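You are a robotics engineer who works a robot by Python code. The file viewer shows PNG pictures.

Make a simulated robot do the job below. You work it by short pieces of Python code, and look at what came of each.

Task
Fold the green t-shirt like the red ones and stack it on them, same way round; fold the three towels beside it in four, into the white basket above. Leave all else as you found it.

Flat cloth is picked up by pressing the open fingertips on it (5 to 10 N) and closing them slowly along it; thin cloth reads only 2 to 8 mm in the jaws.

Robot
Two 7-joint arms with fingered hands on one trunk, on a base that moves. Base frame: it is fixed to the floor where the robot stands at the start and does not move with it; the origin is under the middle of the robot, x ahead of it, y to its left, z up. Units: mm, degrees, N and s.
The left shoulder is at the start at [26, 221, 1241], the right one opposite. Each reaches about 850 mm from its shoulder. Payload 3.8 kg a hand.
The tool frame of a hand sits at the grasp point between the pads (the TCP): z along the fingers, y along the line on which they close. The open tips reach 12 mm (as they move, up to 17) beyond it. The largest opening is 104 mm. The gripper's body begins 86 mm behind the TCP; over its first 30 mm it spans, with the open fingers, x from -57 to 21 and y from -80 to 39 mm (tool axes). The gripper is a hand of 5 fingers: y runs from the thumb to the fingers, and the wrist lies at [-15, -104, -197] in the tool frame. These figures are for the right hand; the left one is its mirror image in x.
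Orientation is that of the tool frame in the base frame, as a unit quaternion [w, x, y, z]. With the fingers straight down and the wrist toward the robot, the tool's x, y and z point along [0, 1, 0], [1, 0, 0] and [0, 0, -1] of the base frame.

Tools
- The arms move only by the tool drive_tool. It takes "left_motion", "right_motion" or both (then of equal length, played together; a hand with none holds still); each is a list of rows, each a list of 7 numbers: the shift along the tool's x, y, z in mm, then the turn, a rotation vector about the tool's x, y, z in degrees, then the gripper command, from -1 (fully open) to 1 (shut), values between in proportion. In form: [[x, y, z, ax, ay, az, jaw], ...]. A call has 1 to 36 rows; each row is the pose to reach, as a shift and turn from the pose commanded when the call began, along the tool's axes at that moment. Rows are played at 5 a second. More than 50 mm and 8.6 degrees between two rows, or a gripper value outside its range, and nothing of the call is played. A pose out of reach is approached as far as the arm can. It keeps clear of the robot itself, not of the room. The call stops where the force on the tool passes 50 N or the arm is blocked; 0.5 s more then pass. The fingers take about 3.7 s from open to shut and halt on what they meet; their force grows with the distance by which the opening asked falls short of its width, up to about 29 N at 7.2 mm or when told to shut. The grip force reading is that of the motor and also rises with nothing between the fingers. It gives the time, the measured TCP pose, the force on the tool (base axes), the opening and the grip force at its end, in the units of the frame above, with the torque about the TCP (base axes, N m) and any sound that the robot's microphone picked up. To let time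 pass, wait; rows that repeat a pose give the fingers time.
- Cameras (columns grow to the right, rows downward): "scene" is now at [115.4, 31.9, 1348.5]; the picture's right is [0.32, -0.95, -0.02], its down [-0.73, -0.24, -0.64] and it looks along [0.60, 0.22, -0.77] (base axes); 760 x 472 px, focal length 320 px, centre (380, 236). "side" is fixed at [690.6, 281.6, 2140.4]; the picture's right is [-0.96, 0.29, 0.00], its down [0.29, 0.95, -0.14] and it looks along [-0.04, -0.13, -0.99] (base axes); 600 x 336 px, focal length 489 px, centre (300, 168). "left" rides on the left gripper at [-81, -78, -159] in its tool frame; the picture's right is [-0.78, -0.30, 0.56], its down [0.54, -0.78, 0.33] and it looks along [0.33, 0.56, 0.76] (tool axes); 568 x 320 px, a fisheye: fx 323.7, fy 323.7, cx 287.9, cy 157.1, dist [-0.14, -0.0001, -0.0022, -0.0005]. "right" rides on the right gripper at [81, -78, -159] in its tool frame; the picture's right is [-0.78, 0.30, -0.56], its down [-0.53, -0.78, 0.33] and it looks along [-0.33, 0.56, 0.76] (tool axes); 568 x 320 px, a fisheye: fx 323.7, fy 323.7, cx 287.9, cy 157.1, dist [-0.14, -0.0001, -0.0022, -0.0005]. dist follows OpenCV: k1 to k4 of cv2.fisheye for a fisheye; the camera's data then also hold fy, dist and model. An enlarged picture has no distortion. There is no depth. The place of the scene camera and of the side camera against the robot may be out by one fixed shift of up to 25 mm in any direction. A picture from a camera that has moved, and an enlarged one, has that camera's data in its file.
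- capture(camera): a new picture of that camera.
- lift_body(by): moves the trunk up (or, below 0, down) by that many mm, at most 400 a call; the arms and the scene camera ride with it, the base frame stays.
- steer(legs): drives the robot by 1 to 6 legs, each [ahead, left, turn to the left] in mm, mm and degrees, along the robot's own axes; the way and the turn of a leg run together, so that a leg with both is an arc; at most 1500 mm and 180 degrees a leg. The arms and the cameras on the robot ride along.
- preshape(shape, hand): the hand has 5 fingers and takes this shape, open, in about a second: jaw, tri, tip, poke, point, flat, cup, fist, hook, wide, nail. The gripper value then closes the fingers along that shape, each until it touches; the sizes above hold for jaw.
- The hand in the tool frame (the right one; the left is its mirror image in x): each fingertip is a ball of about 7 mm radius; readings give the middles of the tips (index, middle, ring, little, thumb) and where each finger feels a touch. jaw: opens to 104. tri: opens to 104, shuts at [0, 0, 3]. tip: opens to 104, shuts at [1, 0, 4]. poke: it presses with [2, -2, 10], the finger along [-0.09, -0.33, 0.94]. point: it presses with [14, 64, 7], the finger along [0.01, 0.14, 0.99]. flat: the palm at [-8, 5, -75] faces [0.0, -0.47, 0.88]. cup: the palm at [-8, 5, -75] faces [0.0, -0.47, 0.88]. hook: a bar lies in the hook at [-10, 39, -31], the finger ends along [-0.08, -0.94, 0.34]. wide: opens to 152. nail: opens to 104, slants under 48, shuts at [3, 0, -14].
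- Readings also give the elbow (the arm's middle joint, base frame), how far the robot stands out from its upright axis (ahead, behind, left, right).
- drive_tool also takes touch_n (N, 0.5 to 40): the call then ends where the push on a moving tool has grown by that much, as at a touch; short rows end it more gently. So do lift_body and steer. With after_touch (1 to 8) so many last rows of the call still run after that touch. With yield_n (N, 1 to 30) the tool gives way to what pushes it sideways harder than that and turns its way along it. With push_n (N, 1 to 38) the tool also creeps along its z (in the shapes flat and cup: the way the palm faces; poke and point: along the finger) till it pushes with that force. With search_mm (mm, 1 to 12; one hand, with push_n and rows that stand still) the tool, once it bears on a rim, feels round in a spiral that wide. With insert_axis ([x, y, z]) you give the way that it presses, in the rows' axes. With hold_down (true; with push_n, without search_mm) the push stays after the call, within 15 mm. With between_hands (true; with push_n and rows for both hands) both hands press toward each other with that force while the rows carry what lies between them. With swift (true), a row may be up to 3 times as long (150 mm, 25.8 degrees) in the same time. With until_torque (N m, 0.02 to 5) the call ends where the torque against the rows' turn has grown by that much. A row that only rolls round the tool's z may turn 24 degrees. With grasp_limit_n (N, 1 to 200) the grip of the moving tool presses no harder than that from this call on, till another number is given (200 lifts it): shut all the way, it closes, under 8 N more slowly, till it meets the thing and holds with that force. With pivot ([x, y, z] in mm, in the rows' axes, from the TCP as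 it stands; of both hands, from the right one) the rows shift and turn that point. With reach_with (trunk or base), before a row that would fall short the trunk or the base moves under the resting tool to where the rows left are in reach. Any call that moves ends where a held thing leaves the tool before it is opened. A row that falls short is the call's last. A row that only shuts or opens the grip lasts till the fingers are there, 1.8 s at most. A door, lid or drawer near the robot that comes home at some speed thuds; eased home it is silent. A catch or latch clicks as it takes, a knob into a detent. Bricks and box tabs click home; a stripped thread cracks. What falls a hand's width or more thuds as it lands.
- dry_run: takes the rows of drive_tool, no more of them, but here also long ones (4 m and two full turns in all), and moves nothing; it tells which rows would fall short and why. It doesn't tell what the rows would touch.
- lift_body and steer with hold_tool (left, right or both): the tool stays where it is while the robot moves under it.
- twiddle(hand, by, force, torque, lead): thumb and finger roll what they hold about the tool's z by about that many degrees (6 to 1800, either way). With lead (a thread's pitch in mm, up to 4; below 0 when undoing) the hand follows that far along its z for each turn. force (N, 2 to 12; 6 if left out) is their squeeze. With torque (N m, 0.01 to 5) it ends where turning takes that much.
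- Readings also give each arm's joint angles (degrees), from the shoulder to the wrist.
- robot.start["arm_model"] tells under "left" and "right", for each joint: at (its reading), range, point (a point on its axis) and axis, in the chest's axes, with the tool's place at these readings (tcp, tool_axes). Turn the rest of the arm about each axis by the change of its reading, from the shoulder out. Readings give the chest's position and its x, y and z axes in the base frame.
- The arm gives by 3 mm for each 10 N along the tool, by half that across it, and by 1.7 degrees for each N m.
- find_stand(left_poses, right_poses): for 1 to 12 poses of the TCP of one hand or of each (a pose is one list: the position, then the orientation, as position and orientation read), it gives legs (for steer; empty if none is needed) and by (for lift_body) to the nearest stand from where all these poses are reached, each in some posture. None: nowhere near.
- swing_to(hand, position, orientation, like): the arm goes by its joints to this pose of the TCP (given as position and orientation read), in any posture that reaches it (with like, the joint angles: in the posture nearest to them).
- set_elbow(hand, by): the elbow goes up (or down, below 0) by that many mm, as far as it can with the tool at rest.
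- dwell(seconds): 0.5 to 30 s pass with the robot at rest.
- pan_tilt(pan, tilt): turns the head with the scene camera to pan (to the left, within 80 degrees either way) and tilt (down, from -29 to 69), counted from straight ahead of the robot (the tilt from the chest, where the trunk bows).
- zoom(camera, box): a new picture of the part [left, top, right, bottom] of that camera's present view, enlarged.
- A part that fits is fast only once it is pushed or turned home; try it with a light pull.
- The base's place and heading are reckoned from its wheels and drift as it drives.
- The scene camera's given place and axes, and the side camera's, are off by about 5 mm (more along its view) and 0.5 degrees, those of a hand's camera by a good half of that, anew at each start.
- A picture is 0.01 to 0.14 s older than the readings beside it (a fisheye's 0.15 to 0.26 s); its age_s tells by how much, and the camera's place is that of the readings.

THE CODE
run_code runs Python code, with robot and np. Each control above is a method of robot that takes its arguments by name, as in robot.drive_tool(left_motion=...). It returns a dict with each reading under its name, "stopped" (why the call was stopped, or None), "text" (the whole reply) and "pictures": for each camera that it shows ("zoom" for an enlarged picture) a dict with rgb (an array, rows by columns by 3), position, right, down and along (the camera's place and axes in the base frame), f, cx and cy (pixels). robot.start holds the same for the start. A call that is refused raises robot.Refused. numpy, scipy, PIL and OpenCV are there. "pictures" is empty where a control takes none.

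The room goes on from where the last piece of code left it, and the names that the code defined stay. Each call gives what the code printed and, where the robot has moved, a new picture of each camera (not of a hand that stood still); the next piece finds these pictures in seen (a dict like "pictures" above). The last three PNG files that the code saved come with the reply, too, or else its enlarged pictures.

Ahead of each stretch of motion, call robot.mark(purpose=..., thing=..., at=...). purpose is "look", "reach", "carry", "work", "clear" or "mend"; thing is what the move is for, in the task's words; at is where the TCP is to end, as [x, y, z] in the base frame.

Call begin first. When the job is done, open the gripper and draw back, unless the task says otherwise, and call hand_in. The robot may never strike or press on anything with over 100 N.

Request:
begin()

```text
The code runs in /workdir/runs/start0.
clock: 0.0
left_position: [484.9, 249.3, 963.8]
left_orientation: [-0.002, 0.706, 0.708, -0.002]
left_force: [0.0, 0.0, 0.0]
left_moment: [0.0, 0.0, 0.0]
left_width: 103.7
left_grasp_force: 0.0
left_shape: jaw
left_fingertips: [[-5.5, 58.6, 3.5], [10.9, 59.6, 4.6], [27.5, 59.6, -0.7], [43.1, 56.8, -19.1], [-0.1, -59.4, 2.2]]
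left_joint angles: [15.6, 23.3, -3.7, 119.2, 19.4, -91.7, 14.3]
left_elbow: [113.2, 335.1, 984.9]
right_position: [410.1, -123.6, 1037.0]
right_orientation: [-0.003, 0.704, 0.71, 0.001]
right_force: [0.0, 0.0, 0.0]
right_moment: [0.0, 0.0, 0.0]
right_width: 103.7
right_grasp_force: 0.1
right_shape: jaw
right_fingertips: [[6.3, 57.6, 3.0], [-11.3, 59.9, 3.5], [-27.0, 59.3, 0.0], [-43.1, 57.1, -18.7], [-0.6, -59.1, 2.3]]
right_joint angles: [45.2, 44.9, -43.4, 135.4, 36.0, -101.7, 59.6]
right_elbow: [189.8, -413.1, 1090.9]
trunk travel left (down, up): [-314.0, 142.0]
robot x, y, heading: [-1.8, 0.7, -0.2]
stands out: [560.0, 380.0, 400.0, 480.0]
chest position: [-13.9, -0.0, 1242.9]
chest axes: [[0.9985, 0.0, -0.055], [0.0, 1.0, 0.0], [0.055, 0.0, 0.9985]]
head pan, tilt: [18.9, 47.5]
at 0 s; pictures: scene, right, left, side
```

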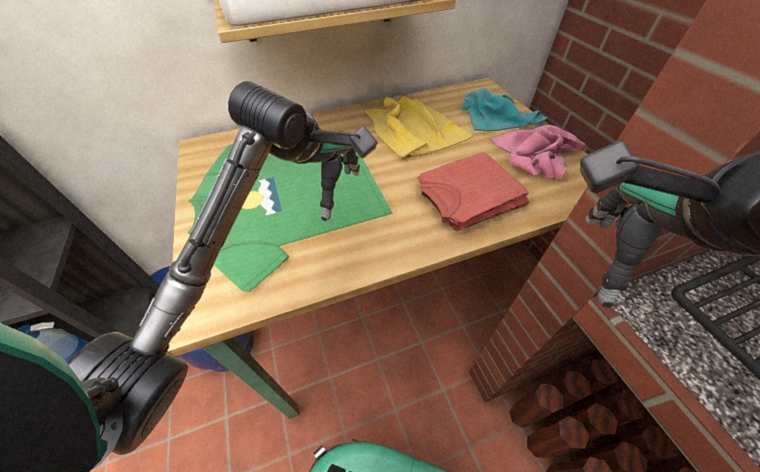

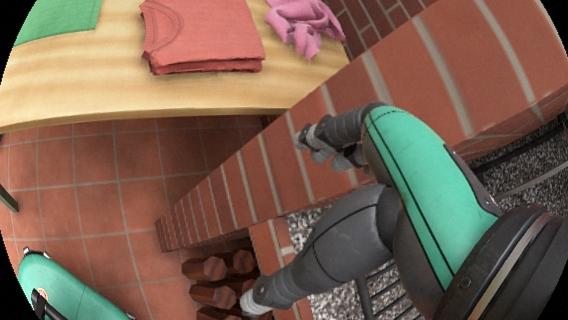

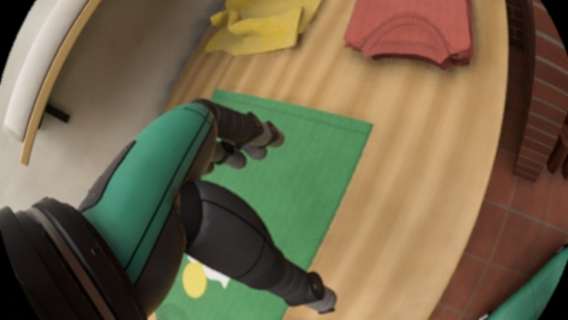

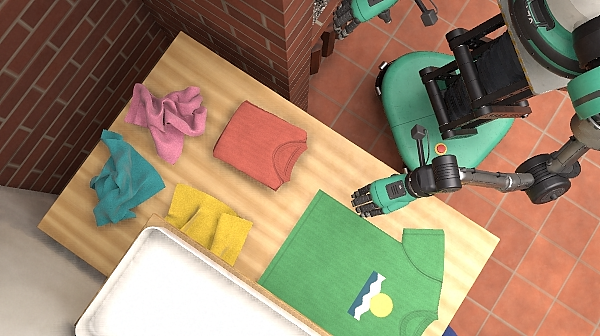

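```python
print(robot.start.keys())
for k,v in robot.start['pictures'].items():
    print(k,{a:(b if a!='rgb' else b.shape) for a,b in v.items()})
print(robot.start['arm_model'])
print([a for a in dir(robot) if not a.startswith('_')])
from PIL import Image
def sv(rgb,name,s=1):
    im=Image.fromarray(rgb)
    if s!=1: im=im.resize((int(im.width*s),int(im.height*s)),Image.LANCZOS)
    im.save(name)
z=robot.zoom(camera='side',box=[190,80,330,210]); print({a:(b if a!='rgb' else b.shape) for a,b in z['pictures']['zoom'].items()})
z2=robot.zoom(camera='scene',box=[400,130,560,250])
z3=robot.zoom(camera='side',box=[240,160,480,336])
```

```text
dict_keys(['stopped', 'text', 'clock', 'left_position', 'left_orientation', 'left_force', 'left_moment', 'left_width', 'left_grasp_force', 'left_shape', 'left_fingertips', 'left_joint angles', 'left_elbow', 'right_position', 'right_orientation', 'right_force', 'right_moment', 'right_width', 'right_grasp_force', 'right_shape', 'right_fingertips', 'right_joint angles', 'right_elbow', 'trunk travel left (down, up)', 'robot x, y, heading', 'stands out', 'chest position', 'chest axes', 'head pan, tilt', 'pictures', 'arm_model'])
scene {'position': array([ 115.4,   31.9, 1348.5]), 'right': array([ 0.3232, -0.9462, -0.0178]), 'down': array([-0.7334, -0.2386, -0.6366]), 'along': array([ 0.5981,  0.2188, -0.771 ]), 'f': 319.9, 'cx': 380.0, 'cy': 236.0, 'age_s': 0.054, 'rgb': (472, 760, 3)}
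right {'position': array([ 332.2,  -43. , 1197.3]), 'right': array([ 0.3027, -0.7773,  0.5516]), 'down': array([-0.7745, -0.5379, -0.333 ]), 'along': array([ 0.5556, -0.3263, -0.7648]), 'f': 323.7, 'cx': 287.9, 'cy': 157.1, 'fy': 323.7, 'dist': array([-1.4e-01, -1.0e-04, -2.2e-03, -5.0e-04]), 'model': 'fisheye', 'age_s': 0.234, 'rgb': (320, 568, 3)}
left {'position': array([ 407.9,  167.9, 1123.3]), 'right': array([-0.298 , -0.7759, -0.5561]), 'down': array([-0.7798,  0.5339, -0.3271]), 'along': array([ 0.5506,  0.3361, -0.7641]), 'f': 323.7, 'cx': 287.9, 'cy': 157.1, 'fy': 323.7, 'dist': array([-1.4e-01, -1.0e-04, -2.2e-03, -5.0e-04]), 'model': 'fisheye', 'age_s': 0.249, 'rgb': (320, 568, 3)}
side {'position': array([ 690.6,  281.6, 2140.4]), 'right': array([-0.956 ,  0.2932,  0.    ]), 'down': array([ 0.2905,  0.947 , -0.1371]), 'along': array([-0.0402, -0.1311, -0.9906]), 'f': 489.4, 'cx': 300.0, 'cy': 168.0, 'age_s': 0.097, 'rgb': (336, 600, 3)}
{'left': {'at': [15.57, 23.34, -3.74, 119.15, 19.41, -91.66, 14.26], 'range': [[-66.0, 170.0], [-23.0, 147.0], [-147.0, 147.0], [2.0, 144.0], [-164.0, 164.0], [-115.0, 115.0], [-172.0, 172.0]], 'point': [[39.8, 152.1, 0.2], [39.8, 221.1, 0.3], [61.4, 255.8, -77.2], [140.4, 335.0, -250.8], [236.9, 318.7, -202.7], [398.6, 264.0, -59.2], [433.9, 264.0, -101.4]], 'axis': [[0.0, -1.0, 0.0], [0.9633, 0.0, 0.2686], [-0.2466, -0.3962, 0.8844], [0.0434, -0.9162, -0.3984], [-0.7254, 0.2453, -0.6432], [-0.1874, -0.9694, -0.1584], [-0.641, -0.0015, 0.7675]], 'slides': [False, False, False, False, False, False, False], 'tcp': [512.9, 249.3, -251.0], 'tool_axes': [[-0.0017, 1.0, 0.0006], [0.9987, 0.0016, 0.0501], [0.0501, 0.0006, -0.9987]]}, 'right': {'at': [45.16, 44.87, -43.38, 135.43, 36.03, -101.73, 59.63], 'range': [[-66.0, 170.0], [-23.0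, 147.0], [-147.0, 147.0], [2.0, 144.0], [-164.0, 164.0], [-115.0, 115.0], [-172.0, 172.0]], 'point': [[39.8, -152.1, 0.2], [39.8, -221.1, 0.2], [83.8, -282.9, -43.5], [211.9, -412.7, -140.5], [265.8, -328.5, -97.1], [319.9, -140.2, 9.5], [355.3, -139.8, -32.6]], 'axis': [[0.0, -1.0, 0.0], [-0.705, 0.0, -0.7092], [0.5026, -0.7055, -0.4997], [0.1206, -0.5151, 0.8486], [0.2426, 0.8442, 0.478], [0.6638, -0.5038, 0.5528], [0.6433, 0.0076, -0.7656]], 'slides': [False, False, False, False, False, False, False], 'tcp': [434.6, -123.6, -181.8], 'tool_axes': [[-0.0066, 1.0, 0.0045], [0.9986, 0.0063, 0.0531], [0.0531, 0.0048, -0.9986]]}}
['Refused', 'start']
{'position': array([ 690.6,  281.6, 2140.4]), 'right': array([-0.956 ,  0.2932,  0.    ]), 'down': array([ 0.2905,  0.947 , -0.1371]), 'along': array([-0.0402, -0.1311, -0.9906]), 'f': 1265.0, 'cx': 403.4, 'cy': 227.4, 'age_s': 0.097, 'rgb': (336, 600, 3)}
at 0 s; pictures: 002_zoom.png, 003_zoom.png, 004_zoom.png
```

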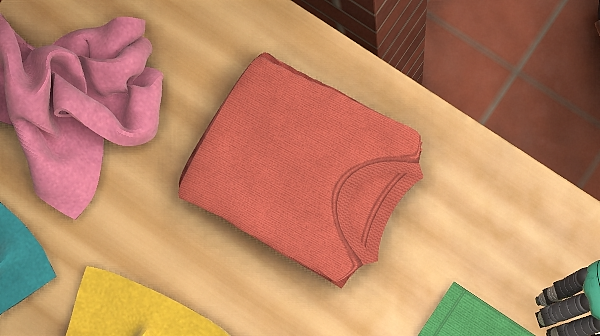

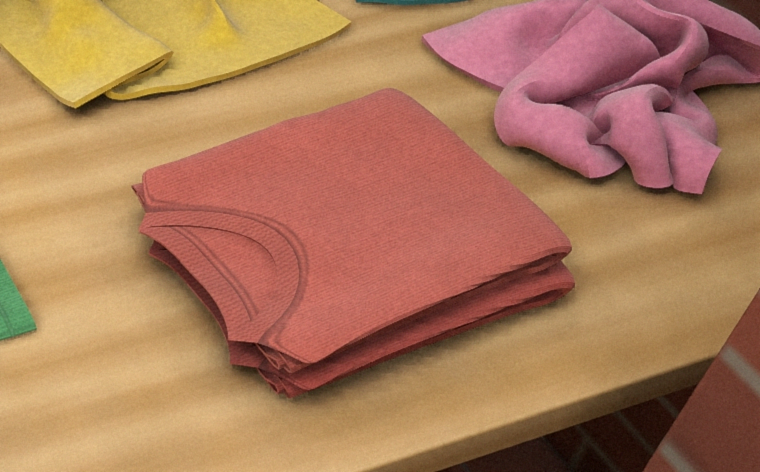

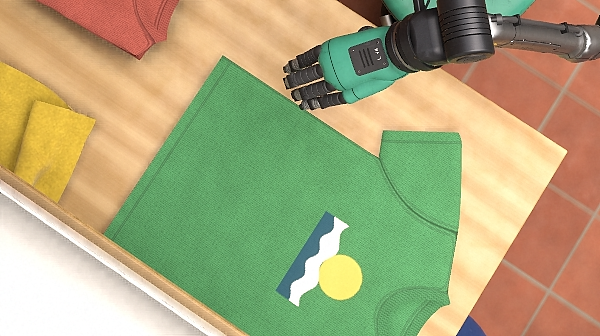

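```python
z=robot.zoom(camera='side',box=[370,280,470,336])
z2=robot.zoom(camera='scene',box=[160,110,420,300])
z3=robot.zoom(camera='side',box=[30,70,270,270])
```

```text
at 0 s; pictures: 005_zoom.png, 006_zoom.png, 007_zoom.png
```

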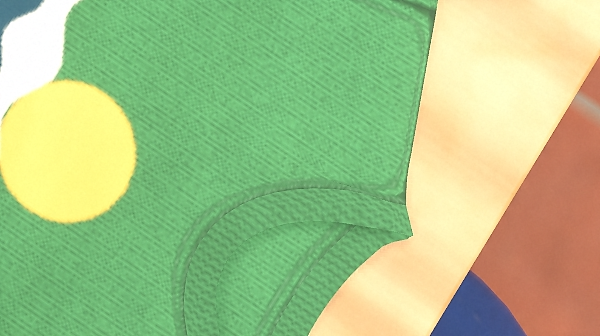

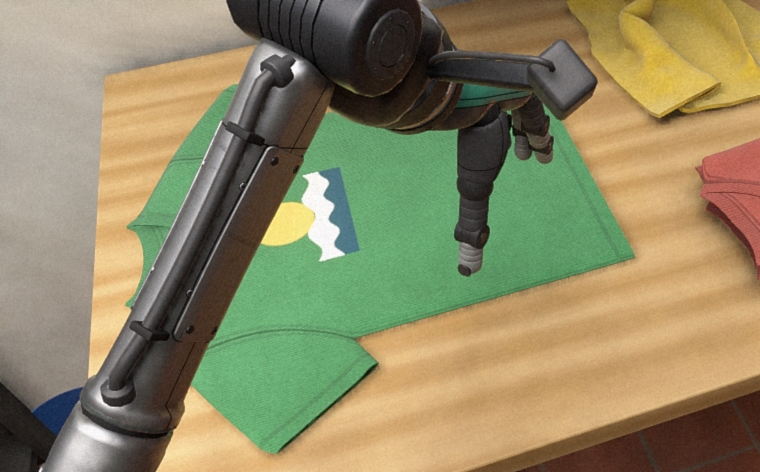

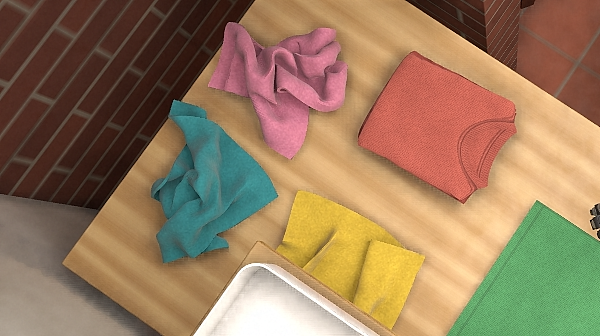

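```python
z=robot.zoom(camera='scene',box=[410,170,490,235])
z2=robot.zoom(camera='right',box=[125,0,285,90])
z3=robot.zoom(camera='scene',box=[350,70,600,200])
```

```text
at 0 s; pictures: 008_zoom.png, 009_zoom.png, 010_zoom.png
```

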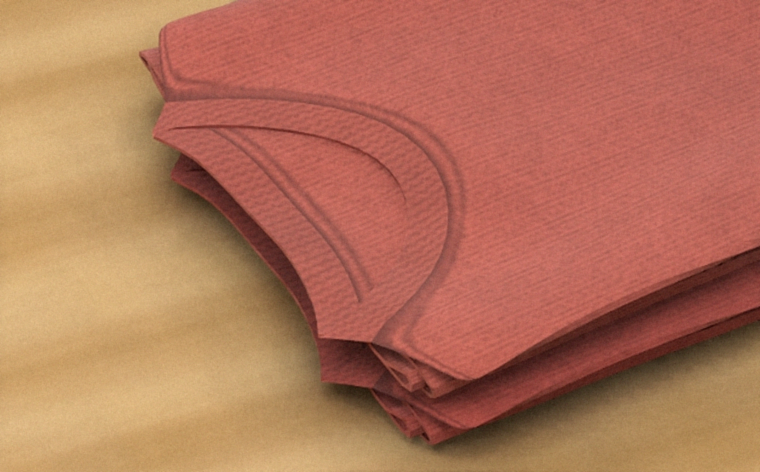

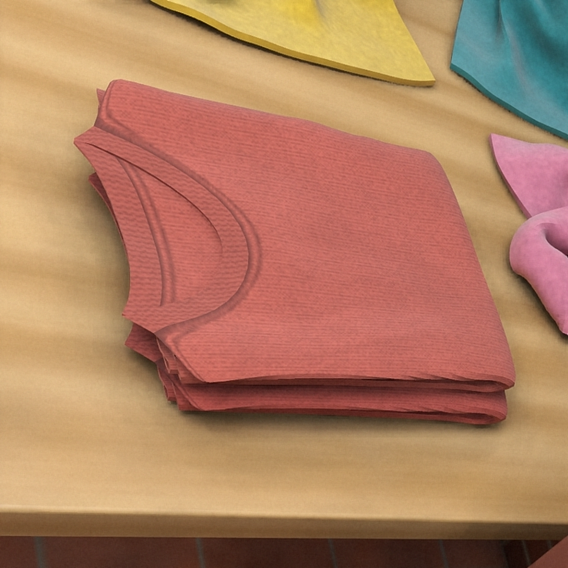

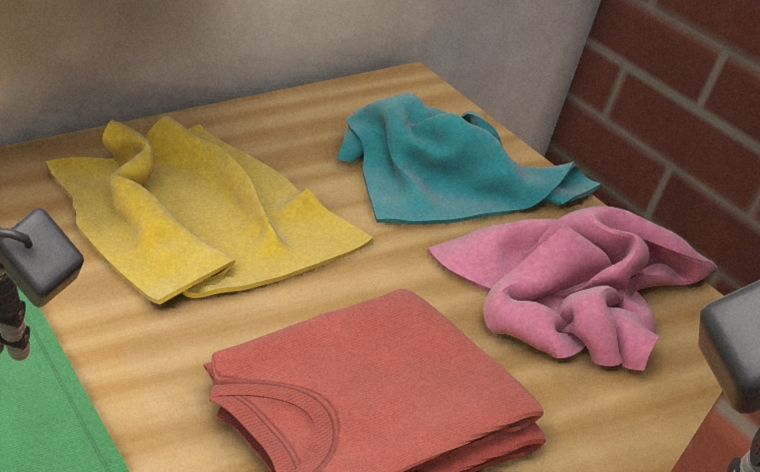

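```python
import cv2
from scipy.spatial.transform import Rotation as Rot, Slerp
np.set_printoptions(precision=1,suppress=True,linewidth=160)
def ray(P,u,v):
    if P.get('model')=='fisheye':
        K=np.array([[P['f'],0,P['cx']],[0,P['fy'],P['cy']],[0,0,1.]])
        x,y=cv2.fisheye.undistortPoints(np.array([[[u,v]]],float),K,np.array(P['dist'],float))[0,0]
    else:
        x=(u-P['cx'])/P['f']; y=(v-P['cy'])/P['f']
    d=x*np.array(P['right'])+y*np.array(P['down'])+np.array(P['along'])
    return np.array(P['position'],float), d/np.linalg.norm(d)
def onz(P,u,v,z):
    o,d=ray(P,u,v); return o+d*(z-o[2])/d[2]
def proj(P,X):
    X=np.asarray(X,float); d=X-np.array(P['position'])
    x=d@np.array(P['right']); y=d@np.array(P['down']); z=d@np.array(P['along'])
    if P.get('model')=='fisheye':
        r=np.hypot(x,y)+1e-9; th=np.arctan2(r,z); k=P['dist']
        td=th*(1+k[0]*th**2+k[1]*th**4+k[2]*th**6+k[3]*th**8)
        td=np.where(th>1.35,50,td)
        return np.stack([P['cx']+P['f']*td*x/r,P['cy']+P['fy']*td*y/r],-1)
    z=np.where(z<1,1e-3,z)
    return np.stack([P['cx']+P['f']*x/z,P['cy']+P['f']*y/z],-1)
def tri(*obs):
    A=np.zeros((3,3));b=np.zeros(3);rs=[]
    for P,u,v in obs:
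        o,d=ray(P,u,v);M=np.eye(3)-np.outer(d,d);A+=M;b+=M@o;rs.append((o,M))
    X=np.linalg.solve(A,b)
    return X,np.array([np.linalg.norm(M@(X-o)) for o,M in rs])
S0=robot.start['pictures']
sc,sd,lc,rc=S0['scene'],S0['side'],S0['left'],S0['right']
print('hem near',tri((sc,392,212.5),(sd,319.5,189.5),(lc,372.5,124.5)), tri((lc,372.5,124.5),(rc,95,29)))
print('hem near all',tri((sc,392,212.5),(sd,319.5,189.5),(lc,372.5,124.5),(rc,95,29)))
print('table far right',tri((sc,490,78),(sd,38,226.5)))
print('sleeve',tri((sc,288.5,257),(sd,403,228.5)), tri((sc,247.5,292.5),(sd,444,229.5)))
print('yellow corner',tri((sc,472,135.5),(sd,177,183)))
print('hem far',tri((lc,216,91),(sd,258,281)))
```

```text
hem near (array([602.9, 183.4, 815.1]), array([3.9, 5.3, 9.1])) (array([612.9, 193.6, 797.1]), array([0.8, 0.8]))
hem near all (array([602.7, 183.4, 814.7]), array([4. , 5.4, 9. , 1. ]))
table far right (array([1360. ,   47.8,  810.3]), array([2.8, 2.8]))
sleeve (array([419.3, 345.2, 812.9]), array([1., 1.])) (array([317.5, 377.9, 817.4]), array([1.5, 1.5]))
yellow corner (array([968.4,  49.8, 815.8]), array([2.2, 2.2]))
hem far (array([826.2, 370.7, 826. ]), array([10., 10.]))
at 0 s; pictures: none, as the robot has not moved
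```

```python
ZT=808
for n,p in dict(nr=(181,31),nl=(499.5,239),fr=(38,226.5)).items(): print(n,onz(sd,*p,ZT))
print('fl',onz(sc,179,141,ZT),'fr',onz(sc,490,78,ZT), onz(sc,172,351,ZT), onz(sc,558,228,ZT))
nr=onz(sd,181,31,ZT);nl=onz(sd,499.5,239,ZT);fr=onz(sd,38,226.5,ZT)
print(np.degrees(np.arctan2(*(fr-nr)[1::-1])), np.degrees(np.arctan2(*(nl-nr)[1::-1]))-90, np.linalg.norm(fr-nr),np.linalg.norm(nl-nr))
```

```text
nr [ 845.8 -372.5  808. ]
nl [179.3 447.5 808. ]
fr [1360.5   50.2  808. ]
fl [695.7 869.2 808. ] fr [1367.    45.1  808. ] [183.4 441.1 808. ] [ 678.  -181.3  808. ]
39.39845905101733 39.104217546398246 666.076408890781 1056.7329064904147
at 0 s; pictures: none, as the robot has not moved
```

```python
TH=np.radians(39.3); EA=np.array([np.cos(TH),np.sin(TH),0]); EB=np.array([-np.sin(TH),np.cos(TH),0]); EZ=np.array([0,0,1.])
O=np.array([845.8,-372.5,0.])
def W(a,b,z): return O+a*EA+b*EB+z*EZ
def T(X): X=np.asarray(X,float)-O; return np.array([X@EA,X@EB,X[2]])
def ortho(P,name=None,z=None,ar=(-100,720),br=(-80,1140),s=1.0,grid=100,pts=None,Wf=None):
    z=ZT if z is None else z
    aa=np.arange(ar[1],ar[0],-1/s); bb=np.arange(br[1],br[0],-1/s)
    A,B=np.meshgrid(aa,bb,indexing='ij')
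    X=O+A[...,None]*EA+B[...,None]*EB+z*EZ
    if Wf is not None: X=Wf(X)
    uv=proj(P,X).astype(np.float32)
    im=cv2.remap(np.ascontiguousarray(P['rgb']),uv[...,0],uv[...,1],cv2.INTER_CUBIC)
    raw=im.copy()
    if grid:
        ov=im.copy()
        for a in range(int(np.ceil(ar[0]/grid)*grid),int(ar[1]),grid):
            y=int(round((ar[1]-a)*s)); cv2.line(ov,(0,y),(im.shape[1],y),(0,0,0),1)
        for b in range(int(np.ceil(br[0]/grid)*grid),int(br[1]),grid):
            x=int(round((br[1]-b)*s)); cv2.line(ov,(x,0),(x,im.shape[0]),(0,0,0),1)
        im=cv2.addWeighted(im,0.7,ov,0.3,0)
        for a in range(int(np.ceil(ar[0]/grid)*grid),int(ar[1]),grid):
            y=int(round((ar[1]-a)*s)); cv2.putText(im,'a%d'%a,(2,y-2),0,0.4,(0,0,255),1,cv2.LINE_AA)
        for b in range(int(np.ceil(br[0]/grid)*grid),int(br[1]),grid):
            x=int(round((br[1]-b)*s)); cv2.putText(im,'b%d'%b,(x+2,12),0,0.4,(0,0,255),1,cv2.LINE_AA)
    if pts is not None:
        for p in pts: cv2.circle(im,(int(round((br[1]-p[1])*s)),int(round((ar[1]-p[0])*s))),4,(255,0,0),1,cv2.LINE_AA)
    if name: Image.fromarray(im).save(name)
    return im
ortho(sd,'o_side.png',ar=(-450,720));ortho(sc,'o_scene.png');
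print(T([0,0,0]))
```

```text
[-418.6  824.     0. ]
at 0 s; pictures: o_side.png, o_scene.png
```

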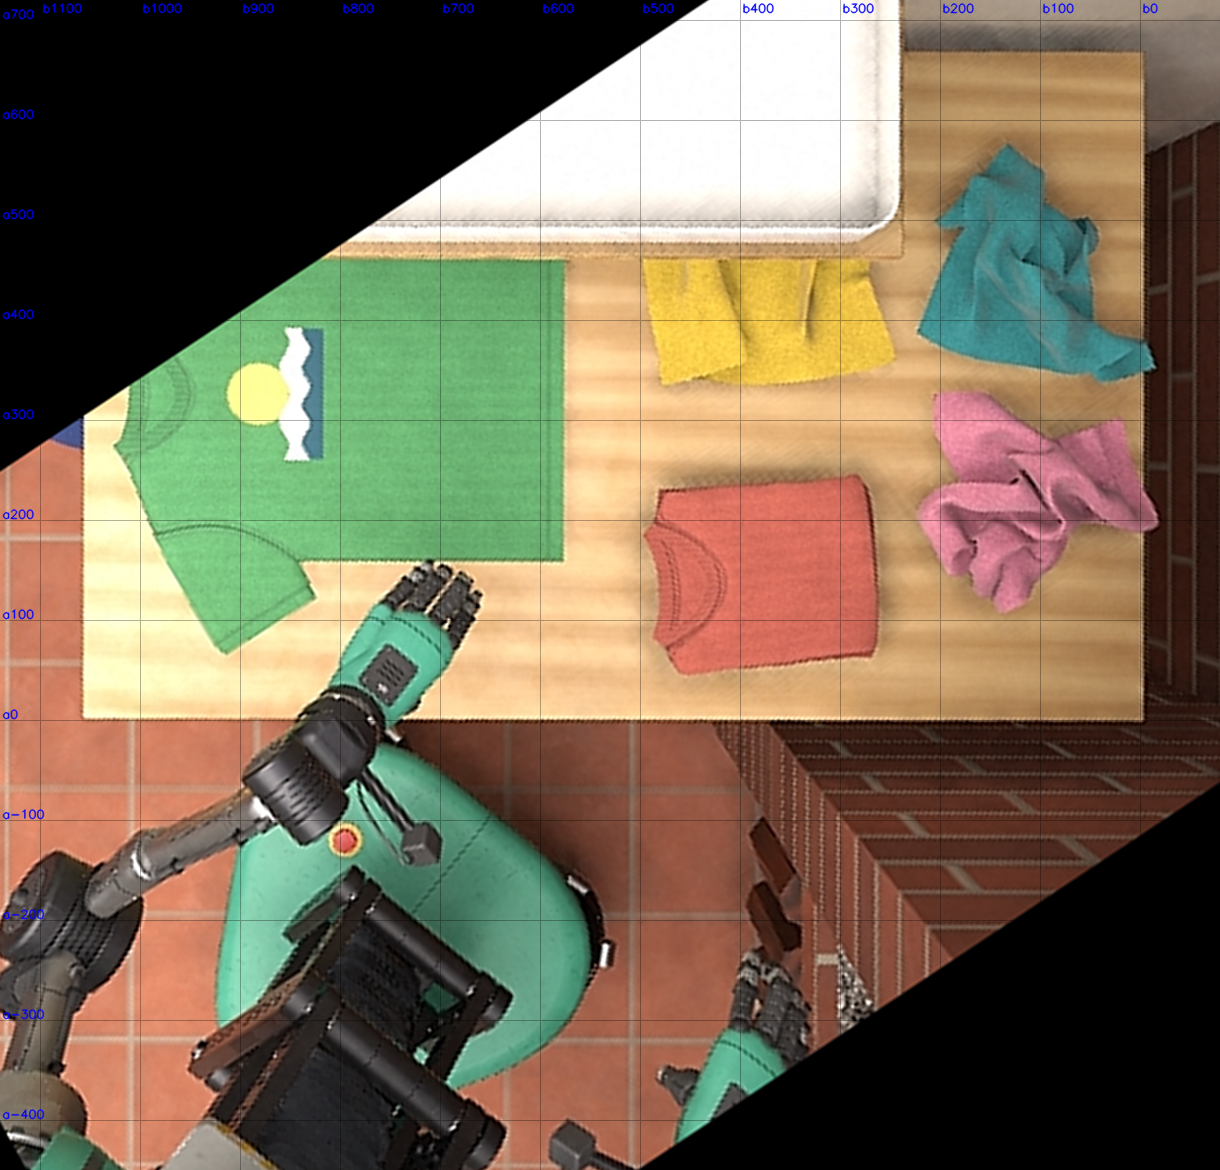

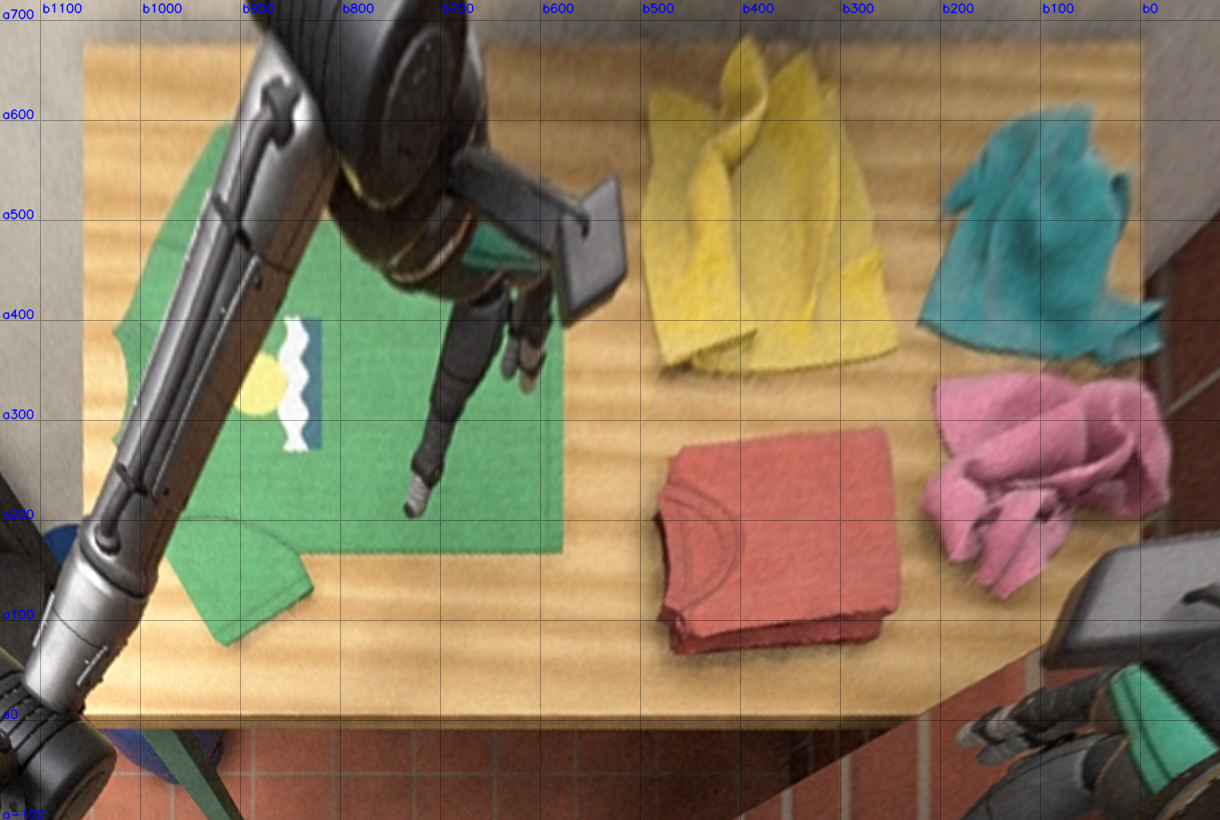

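```python
print('side cam',T(sd['position']),'scene cam',T(sc['position']))
print('pillar floor',T(onz(sc,469,369,0)),T(onz(sc,486,402,0)), T(onz(rc,157,220,0)),T(onz(rc,163,252,0)))
print('leg foot',T(onz(sc,293,416,0)))
print('base front',T(onz(sc,350,442,250)))
z=robot.zoom(camera='scene',box=[200,0,470,60])
z=robot.zoom(camera='side',box=[60,190,260,336])
z=robot.zoom(camera='side',box=[270,0,600,220])
X,e=tri((sc,455,2),(sd,153,213)); print('shelf corner',T(X),e)
```

```text
side cam [ 294.2  604.5 2140.4] scene cam [-309.1  775.6 1348.5]
pillar floor [-42.8 317.1   0. ] [-171.7  319.2    0. ] [-38.3 324.3   0. ] [-163.3  330.8    0. ]
leg foot [  41.2 1018.8    0. ]
base front [-149.4  830.1  250. ]
shelf corner [ 423.8  329.  1131.5] [1.8 1.8]
at 0 s; pictures: 011_zoom.png, 012_zoom.png, 013_zoom.png
```

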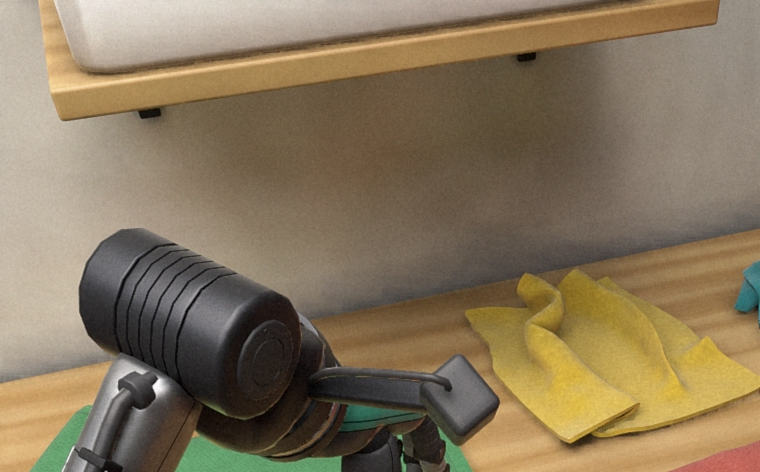

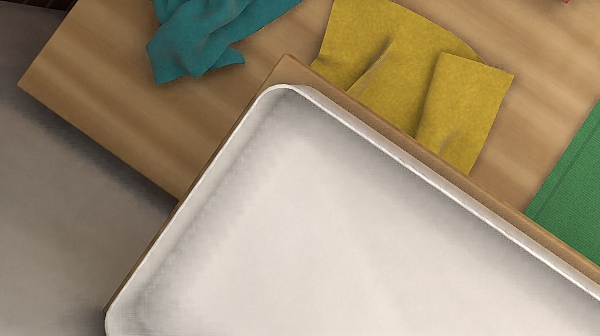

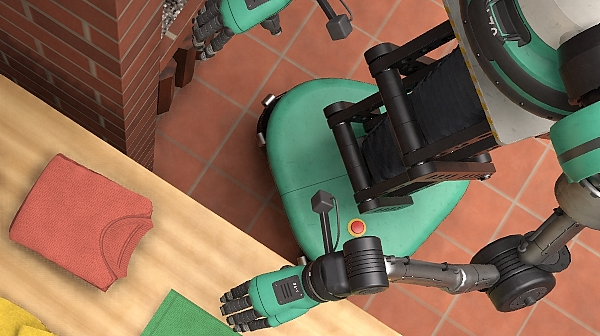

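```python
robot.mark(purpose='look',thing='white basket and the room beside the table',at=list(robot.start['left_position']))
r=robot.pan_tilt(pan=55,tilt=27)
print(r['text'])
```

```text
clock: 1.4
left_position: [484.8, 249.3, 963.8]
left_orientation: [-0.002, 0.706, 0.708, -0.002]
left_force: [-0.1, 0.1, 0.1]
left_moment: [-0.01, -0.01, -0.01]
left_width: 103.7
left_grasp_force: 0.0
left_shape: jaw
left_fingertips: [[-5.5, 58.6, 3.5], [10.9, 59.6, 4.6], [27.5, 59.6, -0.7], [43.1, 56.8, -19.1], [-0.1, -59.4, 2.2]]
left_joint angles: [15.6, 23.3, -3.7, 119.2, 19.4, -91.7, 14.3]
left_elbow: [113.2, 335.1, 984.9]
right_position: [410.1, -123.6, 1037.0]
right_orientation: [-0.003, 0.704, 0.71, 0.001]
right_force: [0.1, 0.0, -0.1]
right_moment: [0.01, 0.0, 0.01]
right_width: 103.7
right_grasp_force: 0.1
right_shape: jaw
right_fingertips: [[6.3, 57.6, 3.0], [-11.3, 59.9, 3.5], [-27.0, 59.3, 0.0], [-43.1, 57.1, -18.7], [-0.6, -59.1, 2.3]]
right_joint angles: [45.2, 44.9, -43.4, 135.4, 36.0, -101.7, 59.6]
right_elbow: [189.8, -413.1, 1090.9]
trunk travel left (down, up): [-314.0, 142.0]
robot x, y, heading: [-1.8, 0.7, -0.2]
stands out: [560.0, 380.0, 400.0, 480.0]
chest position: [-13.9, -0.0, 1242.9]
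chest axes: [[0.9985, 0.0, -0.055], [0.0, 1.0, 0.0], [0.055, 0.0, 0.9985]]
head pan, tilt: [55.0, 27.0]
at 1 s; pictures: scene, side
```

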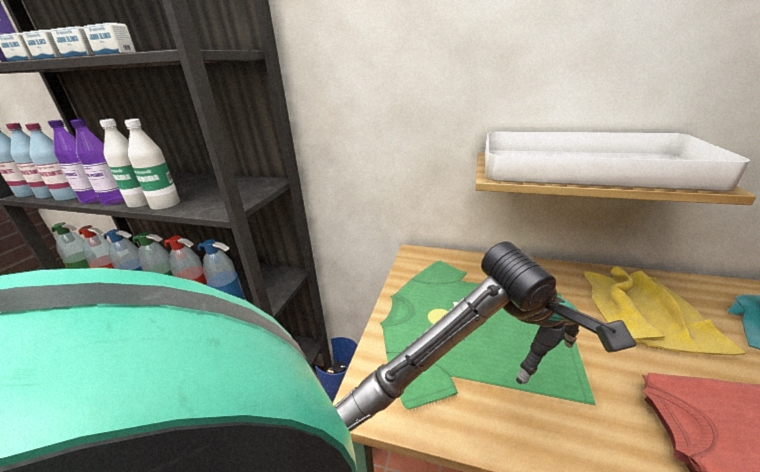

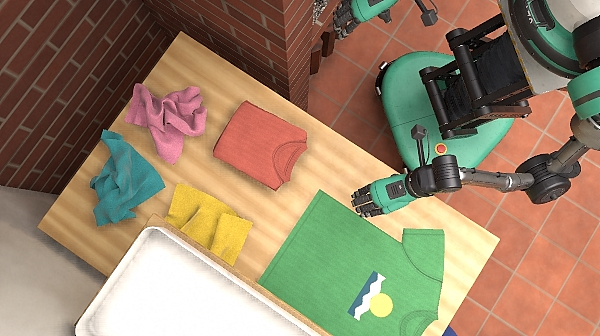

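```python
s1=seen['scene']
def ona(P,u,v,a):
    o,d=ray(P,u,v); t=(a-(o-O)@EA)/(d@EA); return T(o+t*d)
print('shelf R',[ (T(x),e) for x,e in [tri((s1,755.5,196),(sd,153,213))]])
print('shelf L',[ (T(x),e) for x,e in [tri((s1,476,181),(sc,218,32))]])
print('shelf L bottom',ona(s1,476,190.5,424))
print('basket front R rim',[ (T(x),e) for x,e in [tri((s1,748,160),(sd,149,227))]])
print('basket back R rim',[ (T(x),e) for x,e in [tri((s1,684,134),(sd,76,326))]])
print('basket rim L', ona(s1,487,151,435), onz(s1,487,133,1205) , T(onz(s1,487,133,1205)))
print('rack foot at wall',T(onz(s1,332,368,0)), ona(s1,300,200,690), ona(s1,268,0,690))
z=robot.zoom(camera='scene',box=[465,110,760,220])
z=robot.zoom(camera='scene',box=[570,250,760,370])
ortho(s1,'o_scene.png');
```

```text
shelf R [(array([ 423.6,  332.7, 1140.5]), array([3.3, 3.3]))]
shelf L [(array([ 482.1,  829.7, 1122.6]), array([2.2, 2.2]))]
shelf L bottom [ 424.   827.3 1122.3]
basket front R rim [(array([ 441.4,  358.6, 1201.4]), array([3.2, 3.2]))]
basket back R rim [(array([ 664.1,  355.5, 1202.2]), array([5.2, 5.2]))]
basket rim L [ 435.   813.1 1208.6] [ 829.3  661.5 1205. ] [ 642.1  810.6 1205. ]
rack foot at wall [ 713.7 1445.5    0. ] [ 690.  1443.4  948.9] [ 690.  1432.2 1550.7]
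at 1 s; pictures: o_scene.png
```

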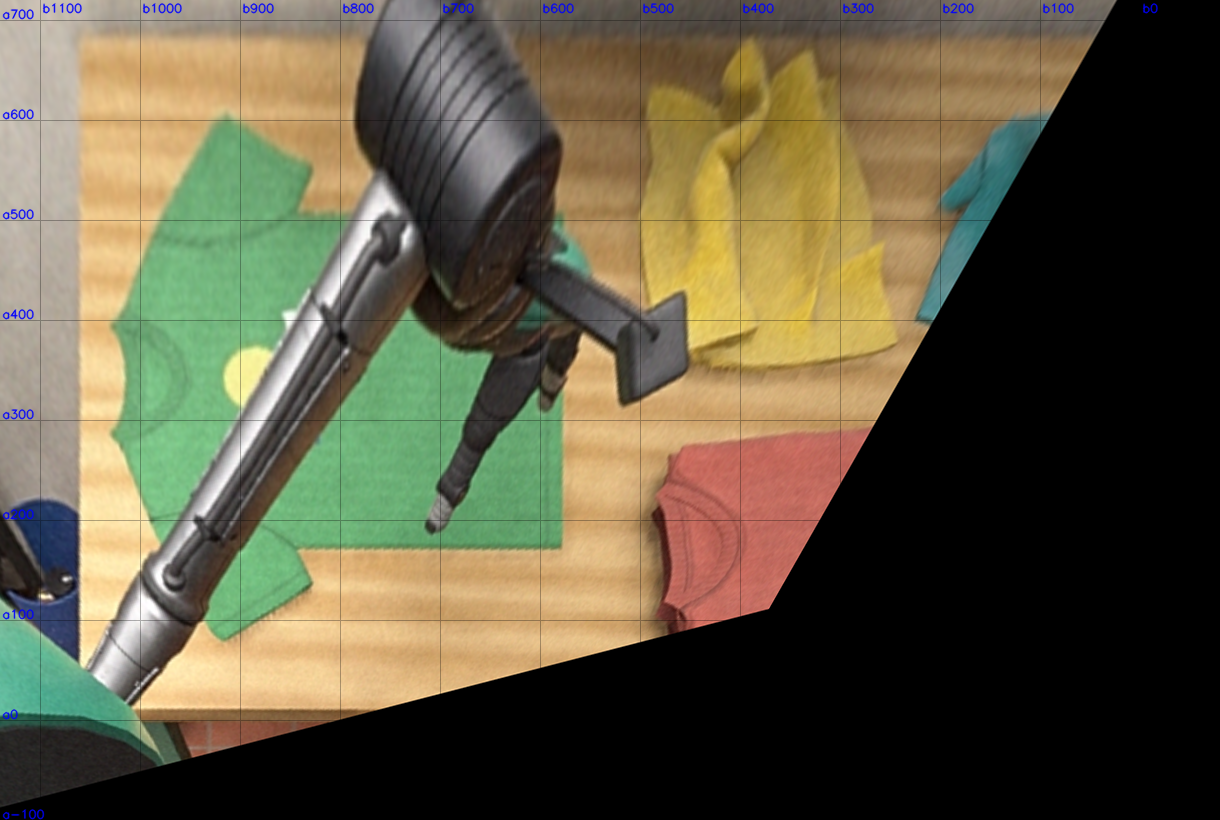

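```python
import time
def Rq(q): return Rot.from_quat([q[1],q[2],q[3],q[0]]).as_matrix()
def qR(R): x,y,z,w=Rot.from_matrix(R).as_quat(); return [w,x,y,z]
ST=dict(r)
def tipsW(st,h): return np.array(st[h+'_position'])+np.array(st[h+'_fingertips'])@Rq(st[h+'_orientation']).T
def overlay(P,pts,name,rad=7,s=1):
    im=np.ascontiguousarray(P['rgb']).copy()
    if s!=1: im=cv2.resize(im,None,fx=s,fy=s,interpolation=cv2.INTER_CUBIC)
    for X in pts:
        uv=proj(P,X)*s; d=np.linalg.norm(np.array(X)-P['position'])
        cv2.circle(im,(int(round(uv[0])),int(round(uv[1]))),max(2,int(rad*P['f']*s/d)),(255,0,0),1,cv2.LINE_AA)
    Image.fromarray(im).save(name)
def zoomat(cam,X,half,P=None):
    P=P or robot.capture(camera=cam)['pictures'][cam]
    u,v=proj(P,X); H,Wd=P['rgb'].shape[:2]; hh=half*H/Wd
    u=np.clip(u,half,Wd-half); v=np.clip(v,hh,H-hh)
    return robot.zoom(camera=cam,box=[float(u-half),float(v-hh),float(u+half),float(v+hh)])['pictures']['zoom']
tl=tipsW(ST,'left'); tr=tipsW(ST,'right')
za=zoomat('scene',tl.mean(0),70); overlay(za,tl,'a.png')
zb=zoomat('side',tl.mean(0),50); overlay(zb,tl,'b.png')
zc=zoomat('side',tr.mean(0),50); overlay(zc,tr,'c.png')
```

```text
at 1 s; pictures: a.png, b.png, c.png
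```

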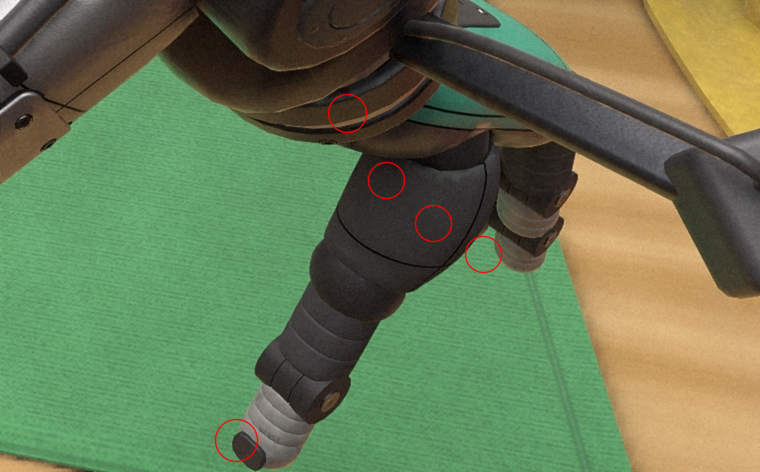

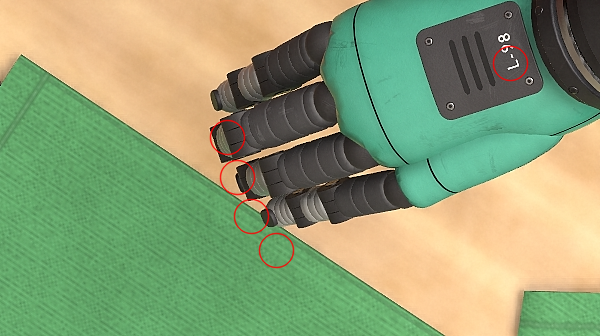

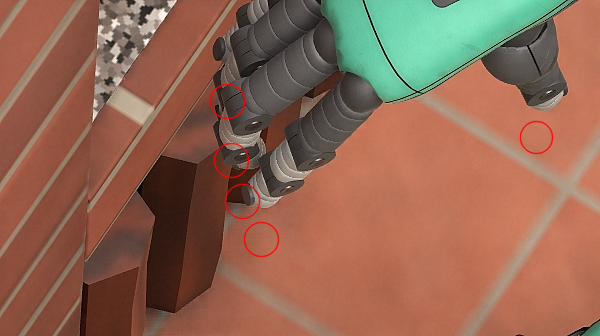

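```python
from scipy.optimize import least_squares
AM=robot.start['arm_model']
def fk(h,q,allp=False):
    m=AM[h]; R=np.eye(3); t=np.zeros(3); pts=[]
    for i in range(7):
        p=np.array(m['point'][i]); ax=np.array(m['axis'][i]); ax=ax/np.linalg.norm(ax)
        pts.append(R@p+t)
        Ri=Rot.from_rotvec(ax*np.radians(q[i]-m['at'][i])).as_matrix()
        t=R@(p-Ri@p)+t; R=R@Ri
    P=R@np.array(m['tcp'])+t; Rt=R@np.array(m['tool_axes']).T
    return (P,Rt,np.array(pts)) if allp else (P,Rt)
def chest(st): return np.array(st['chest position']),np.array(st['chest axes']).T
cp,cR=chest(ST)
for h in ('left','right'):
    P,Rt,pts=fk(h,ST[h+'_joint angles'],True)
    print(cp+cR@P,ST[h+'_position']); print(np.round(cR@Rt,2).tolist(),np.round(Rq(ST[h+'_orientation']),2).tolist()); print(cp+pts@cR.T)
    print('wrist in tool',(pts[5]-P)@Rt,(pts[6]-P)@Rt, 'axis7',np.round(np.array(AM[h]['axis'][6])@np.array(AM[h]['tool_axes']).T,2).tolist())
# hand orientation from yaw (table frame), pitch (fingers leaning forward), roll
def RH(yaw,pitch=0,roll=0):
    R0=np.array([[0,1,0],[1,0,0],[0,0,-1.]]).T
    return Rot.from_euler('z',np.degrees(TH)+yaw,degrees=True).as_matrix()@Rot.from_euler('x',roll,degrees=True).as_matrix()@Rot.from_euler('y',-pitch,degrees=True).as_matrix()@R0
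print(np.round(RH(-39.3,20),2).tolist())
print(robot.find_stand(left_poses=[list(W(237,990,820))+qR(RH(0))],right_poses=[list(W(237,600,820))+qR(RH(0))]))
d=robot.dry_run(left_motion=[[0,50,0,0,0,0,-1],[0,100,100,0,0,0,-1]]); print(d)
```

```text
[484.5 249.2 964.6] [484.8, 249.3, 963.8]
[[-0.0, 1.0, -0.0], [1.0, 0.0, -0.0], [-0.0, -0.0, -1.0]] [[-0.0, 1.0, -0.01], [1.0, 0.0, -0.0], [0.0, -0.01, -1.0]]
[[  25.9  152.1 1240.9]
 [  25.9  221.1 1241. ]
 [  43.2  255.7 1162.4]
 [ 112.6  334.8  984.7]
 [ 211.6  318.6 1027.6]
 [ 380.7  264.  1162.3]
 [ 413.7  264.  1118.3]]
wrist in tool [  15.  -104.5 -197.3] [  14.9  -71.4 -153.4] axis7 [0.0, -0.6, -0.8]
[ 410.4 -123.9 1037.6] [410.1, -123.6, 1037.0]
[[-0.01, 1.0, -0.0], [1.0, 0.01, 0.0], [0.0, -0.0, -1.0]] [[-0.01, 1.0, -0.0], [1.0, 0.01, 0.01], [0.01, -0.0, -1.0]]
[[  25.9 -152.1 1240.9]
 [  25.9 -221.1 1240.9]
 [  67.4 -282.9 1194.9]
 [ 190.  -412.8 1091.1]
 [ 246.2 -328.6 1131.5]
 [ 306.2 -140.3 1234.8]
 [ 339.3 -139.9 1190.9]]
wrist in tool [ -15.  -104.5 -197.2] [ -15.   -71.4 -153.3] axis7 [-0.0, 0.6, 0.8]
[[0.0, 0.94, 0.34], [1.0, 0.0, 0.0], [0.0, 0.34, -0.94]]
{'stopped': None, 'text': 'legs: [[150.0, 75.0, 0.0]]\nby: -100.0', 'legs': [[150.0, 75.0, 0.0]], 'by': -100.0, 'pictures': {}}
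{'stopped': None, 'text': 'every row is in reach\nleft fingertips at the last pose, as now bent (base frame): [[642.0, 244.0, 860.0], [643.0, 261.0, 859.0], [644.0, 278.0, 863.0], [641.0, 293.0, 882.0], [525.0, 249.0, 862.0]]', 'every row is in reach': '', 'left fingertips at the last pose, as now bent (base frame)': [[642.0, 244.0, 860.0], [643.0, 261.0, 859.0], [644.0, 278.0, 863.0], [641.0, 293.0, 882.0], [525.0, 249.0, 862.0]], 'pictures': {}}
at 1 s; pictures: scene, side
```

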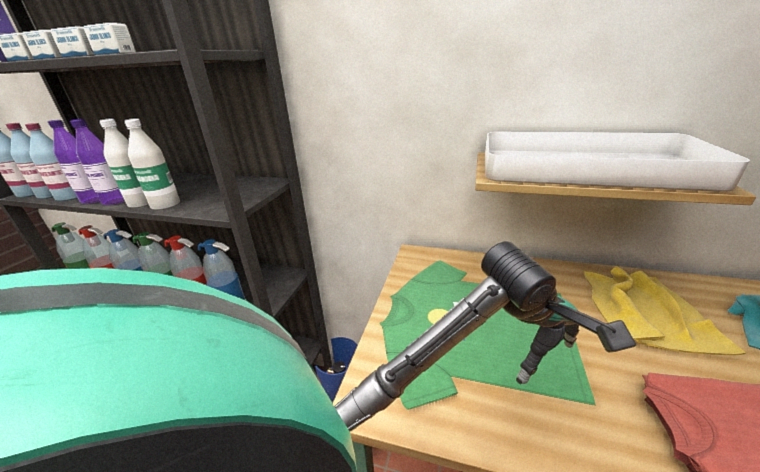

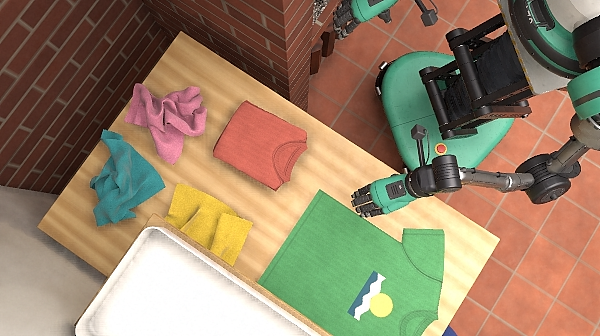

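```python
zl=robot.zoom(camera='left',box=[300,0,490,140])['pictures']['zoom']
zr=robot.zoom(camera='right',box=[70,0,280,110])['pictures']['zoom']
zs=robot.zoom(camera='side',box=[170,90,340,200])['pictures']['zoom']
sv(zl['rgb'],'a.png',2);sv(zr['rgb'],'b.png',2);sv(zs['rgb'],'c.png',2)
```

```text
at 1 s; pictures: a.png, b.png, c.png
```

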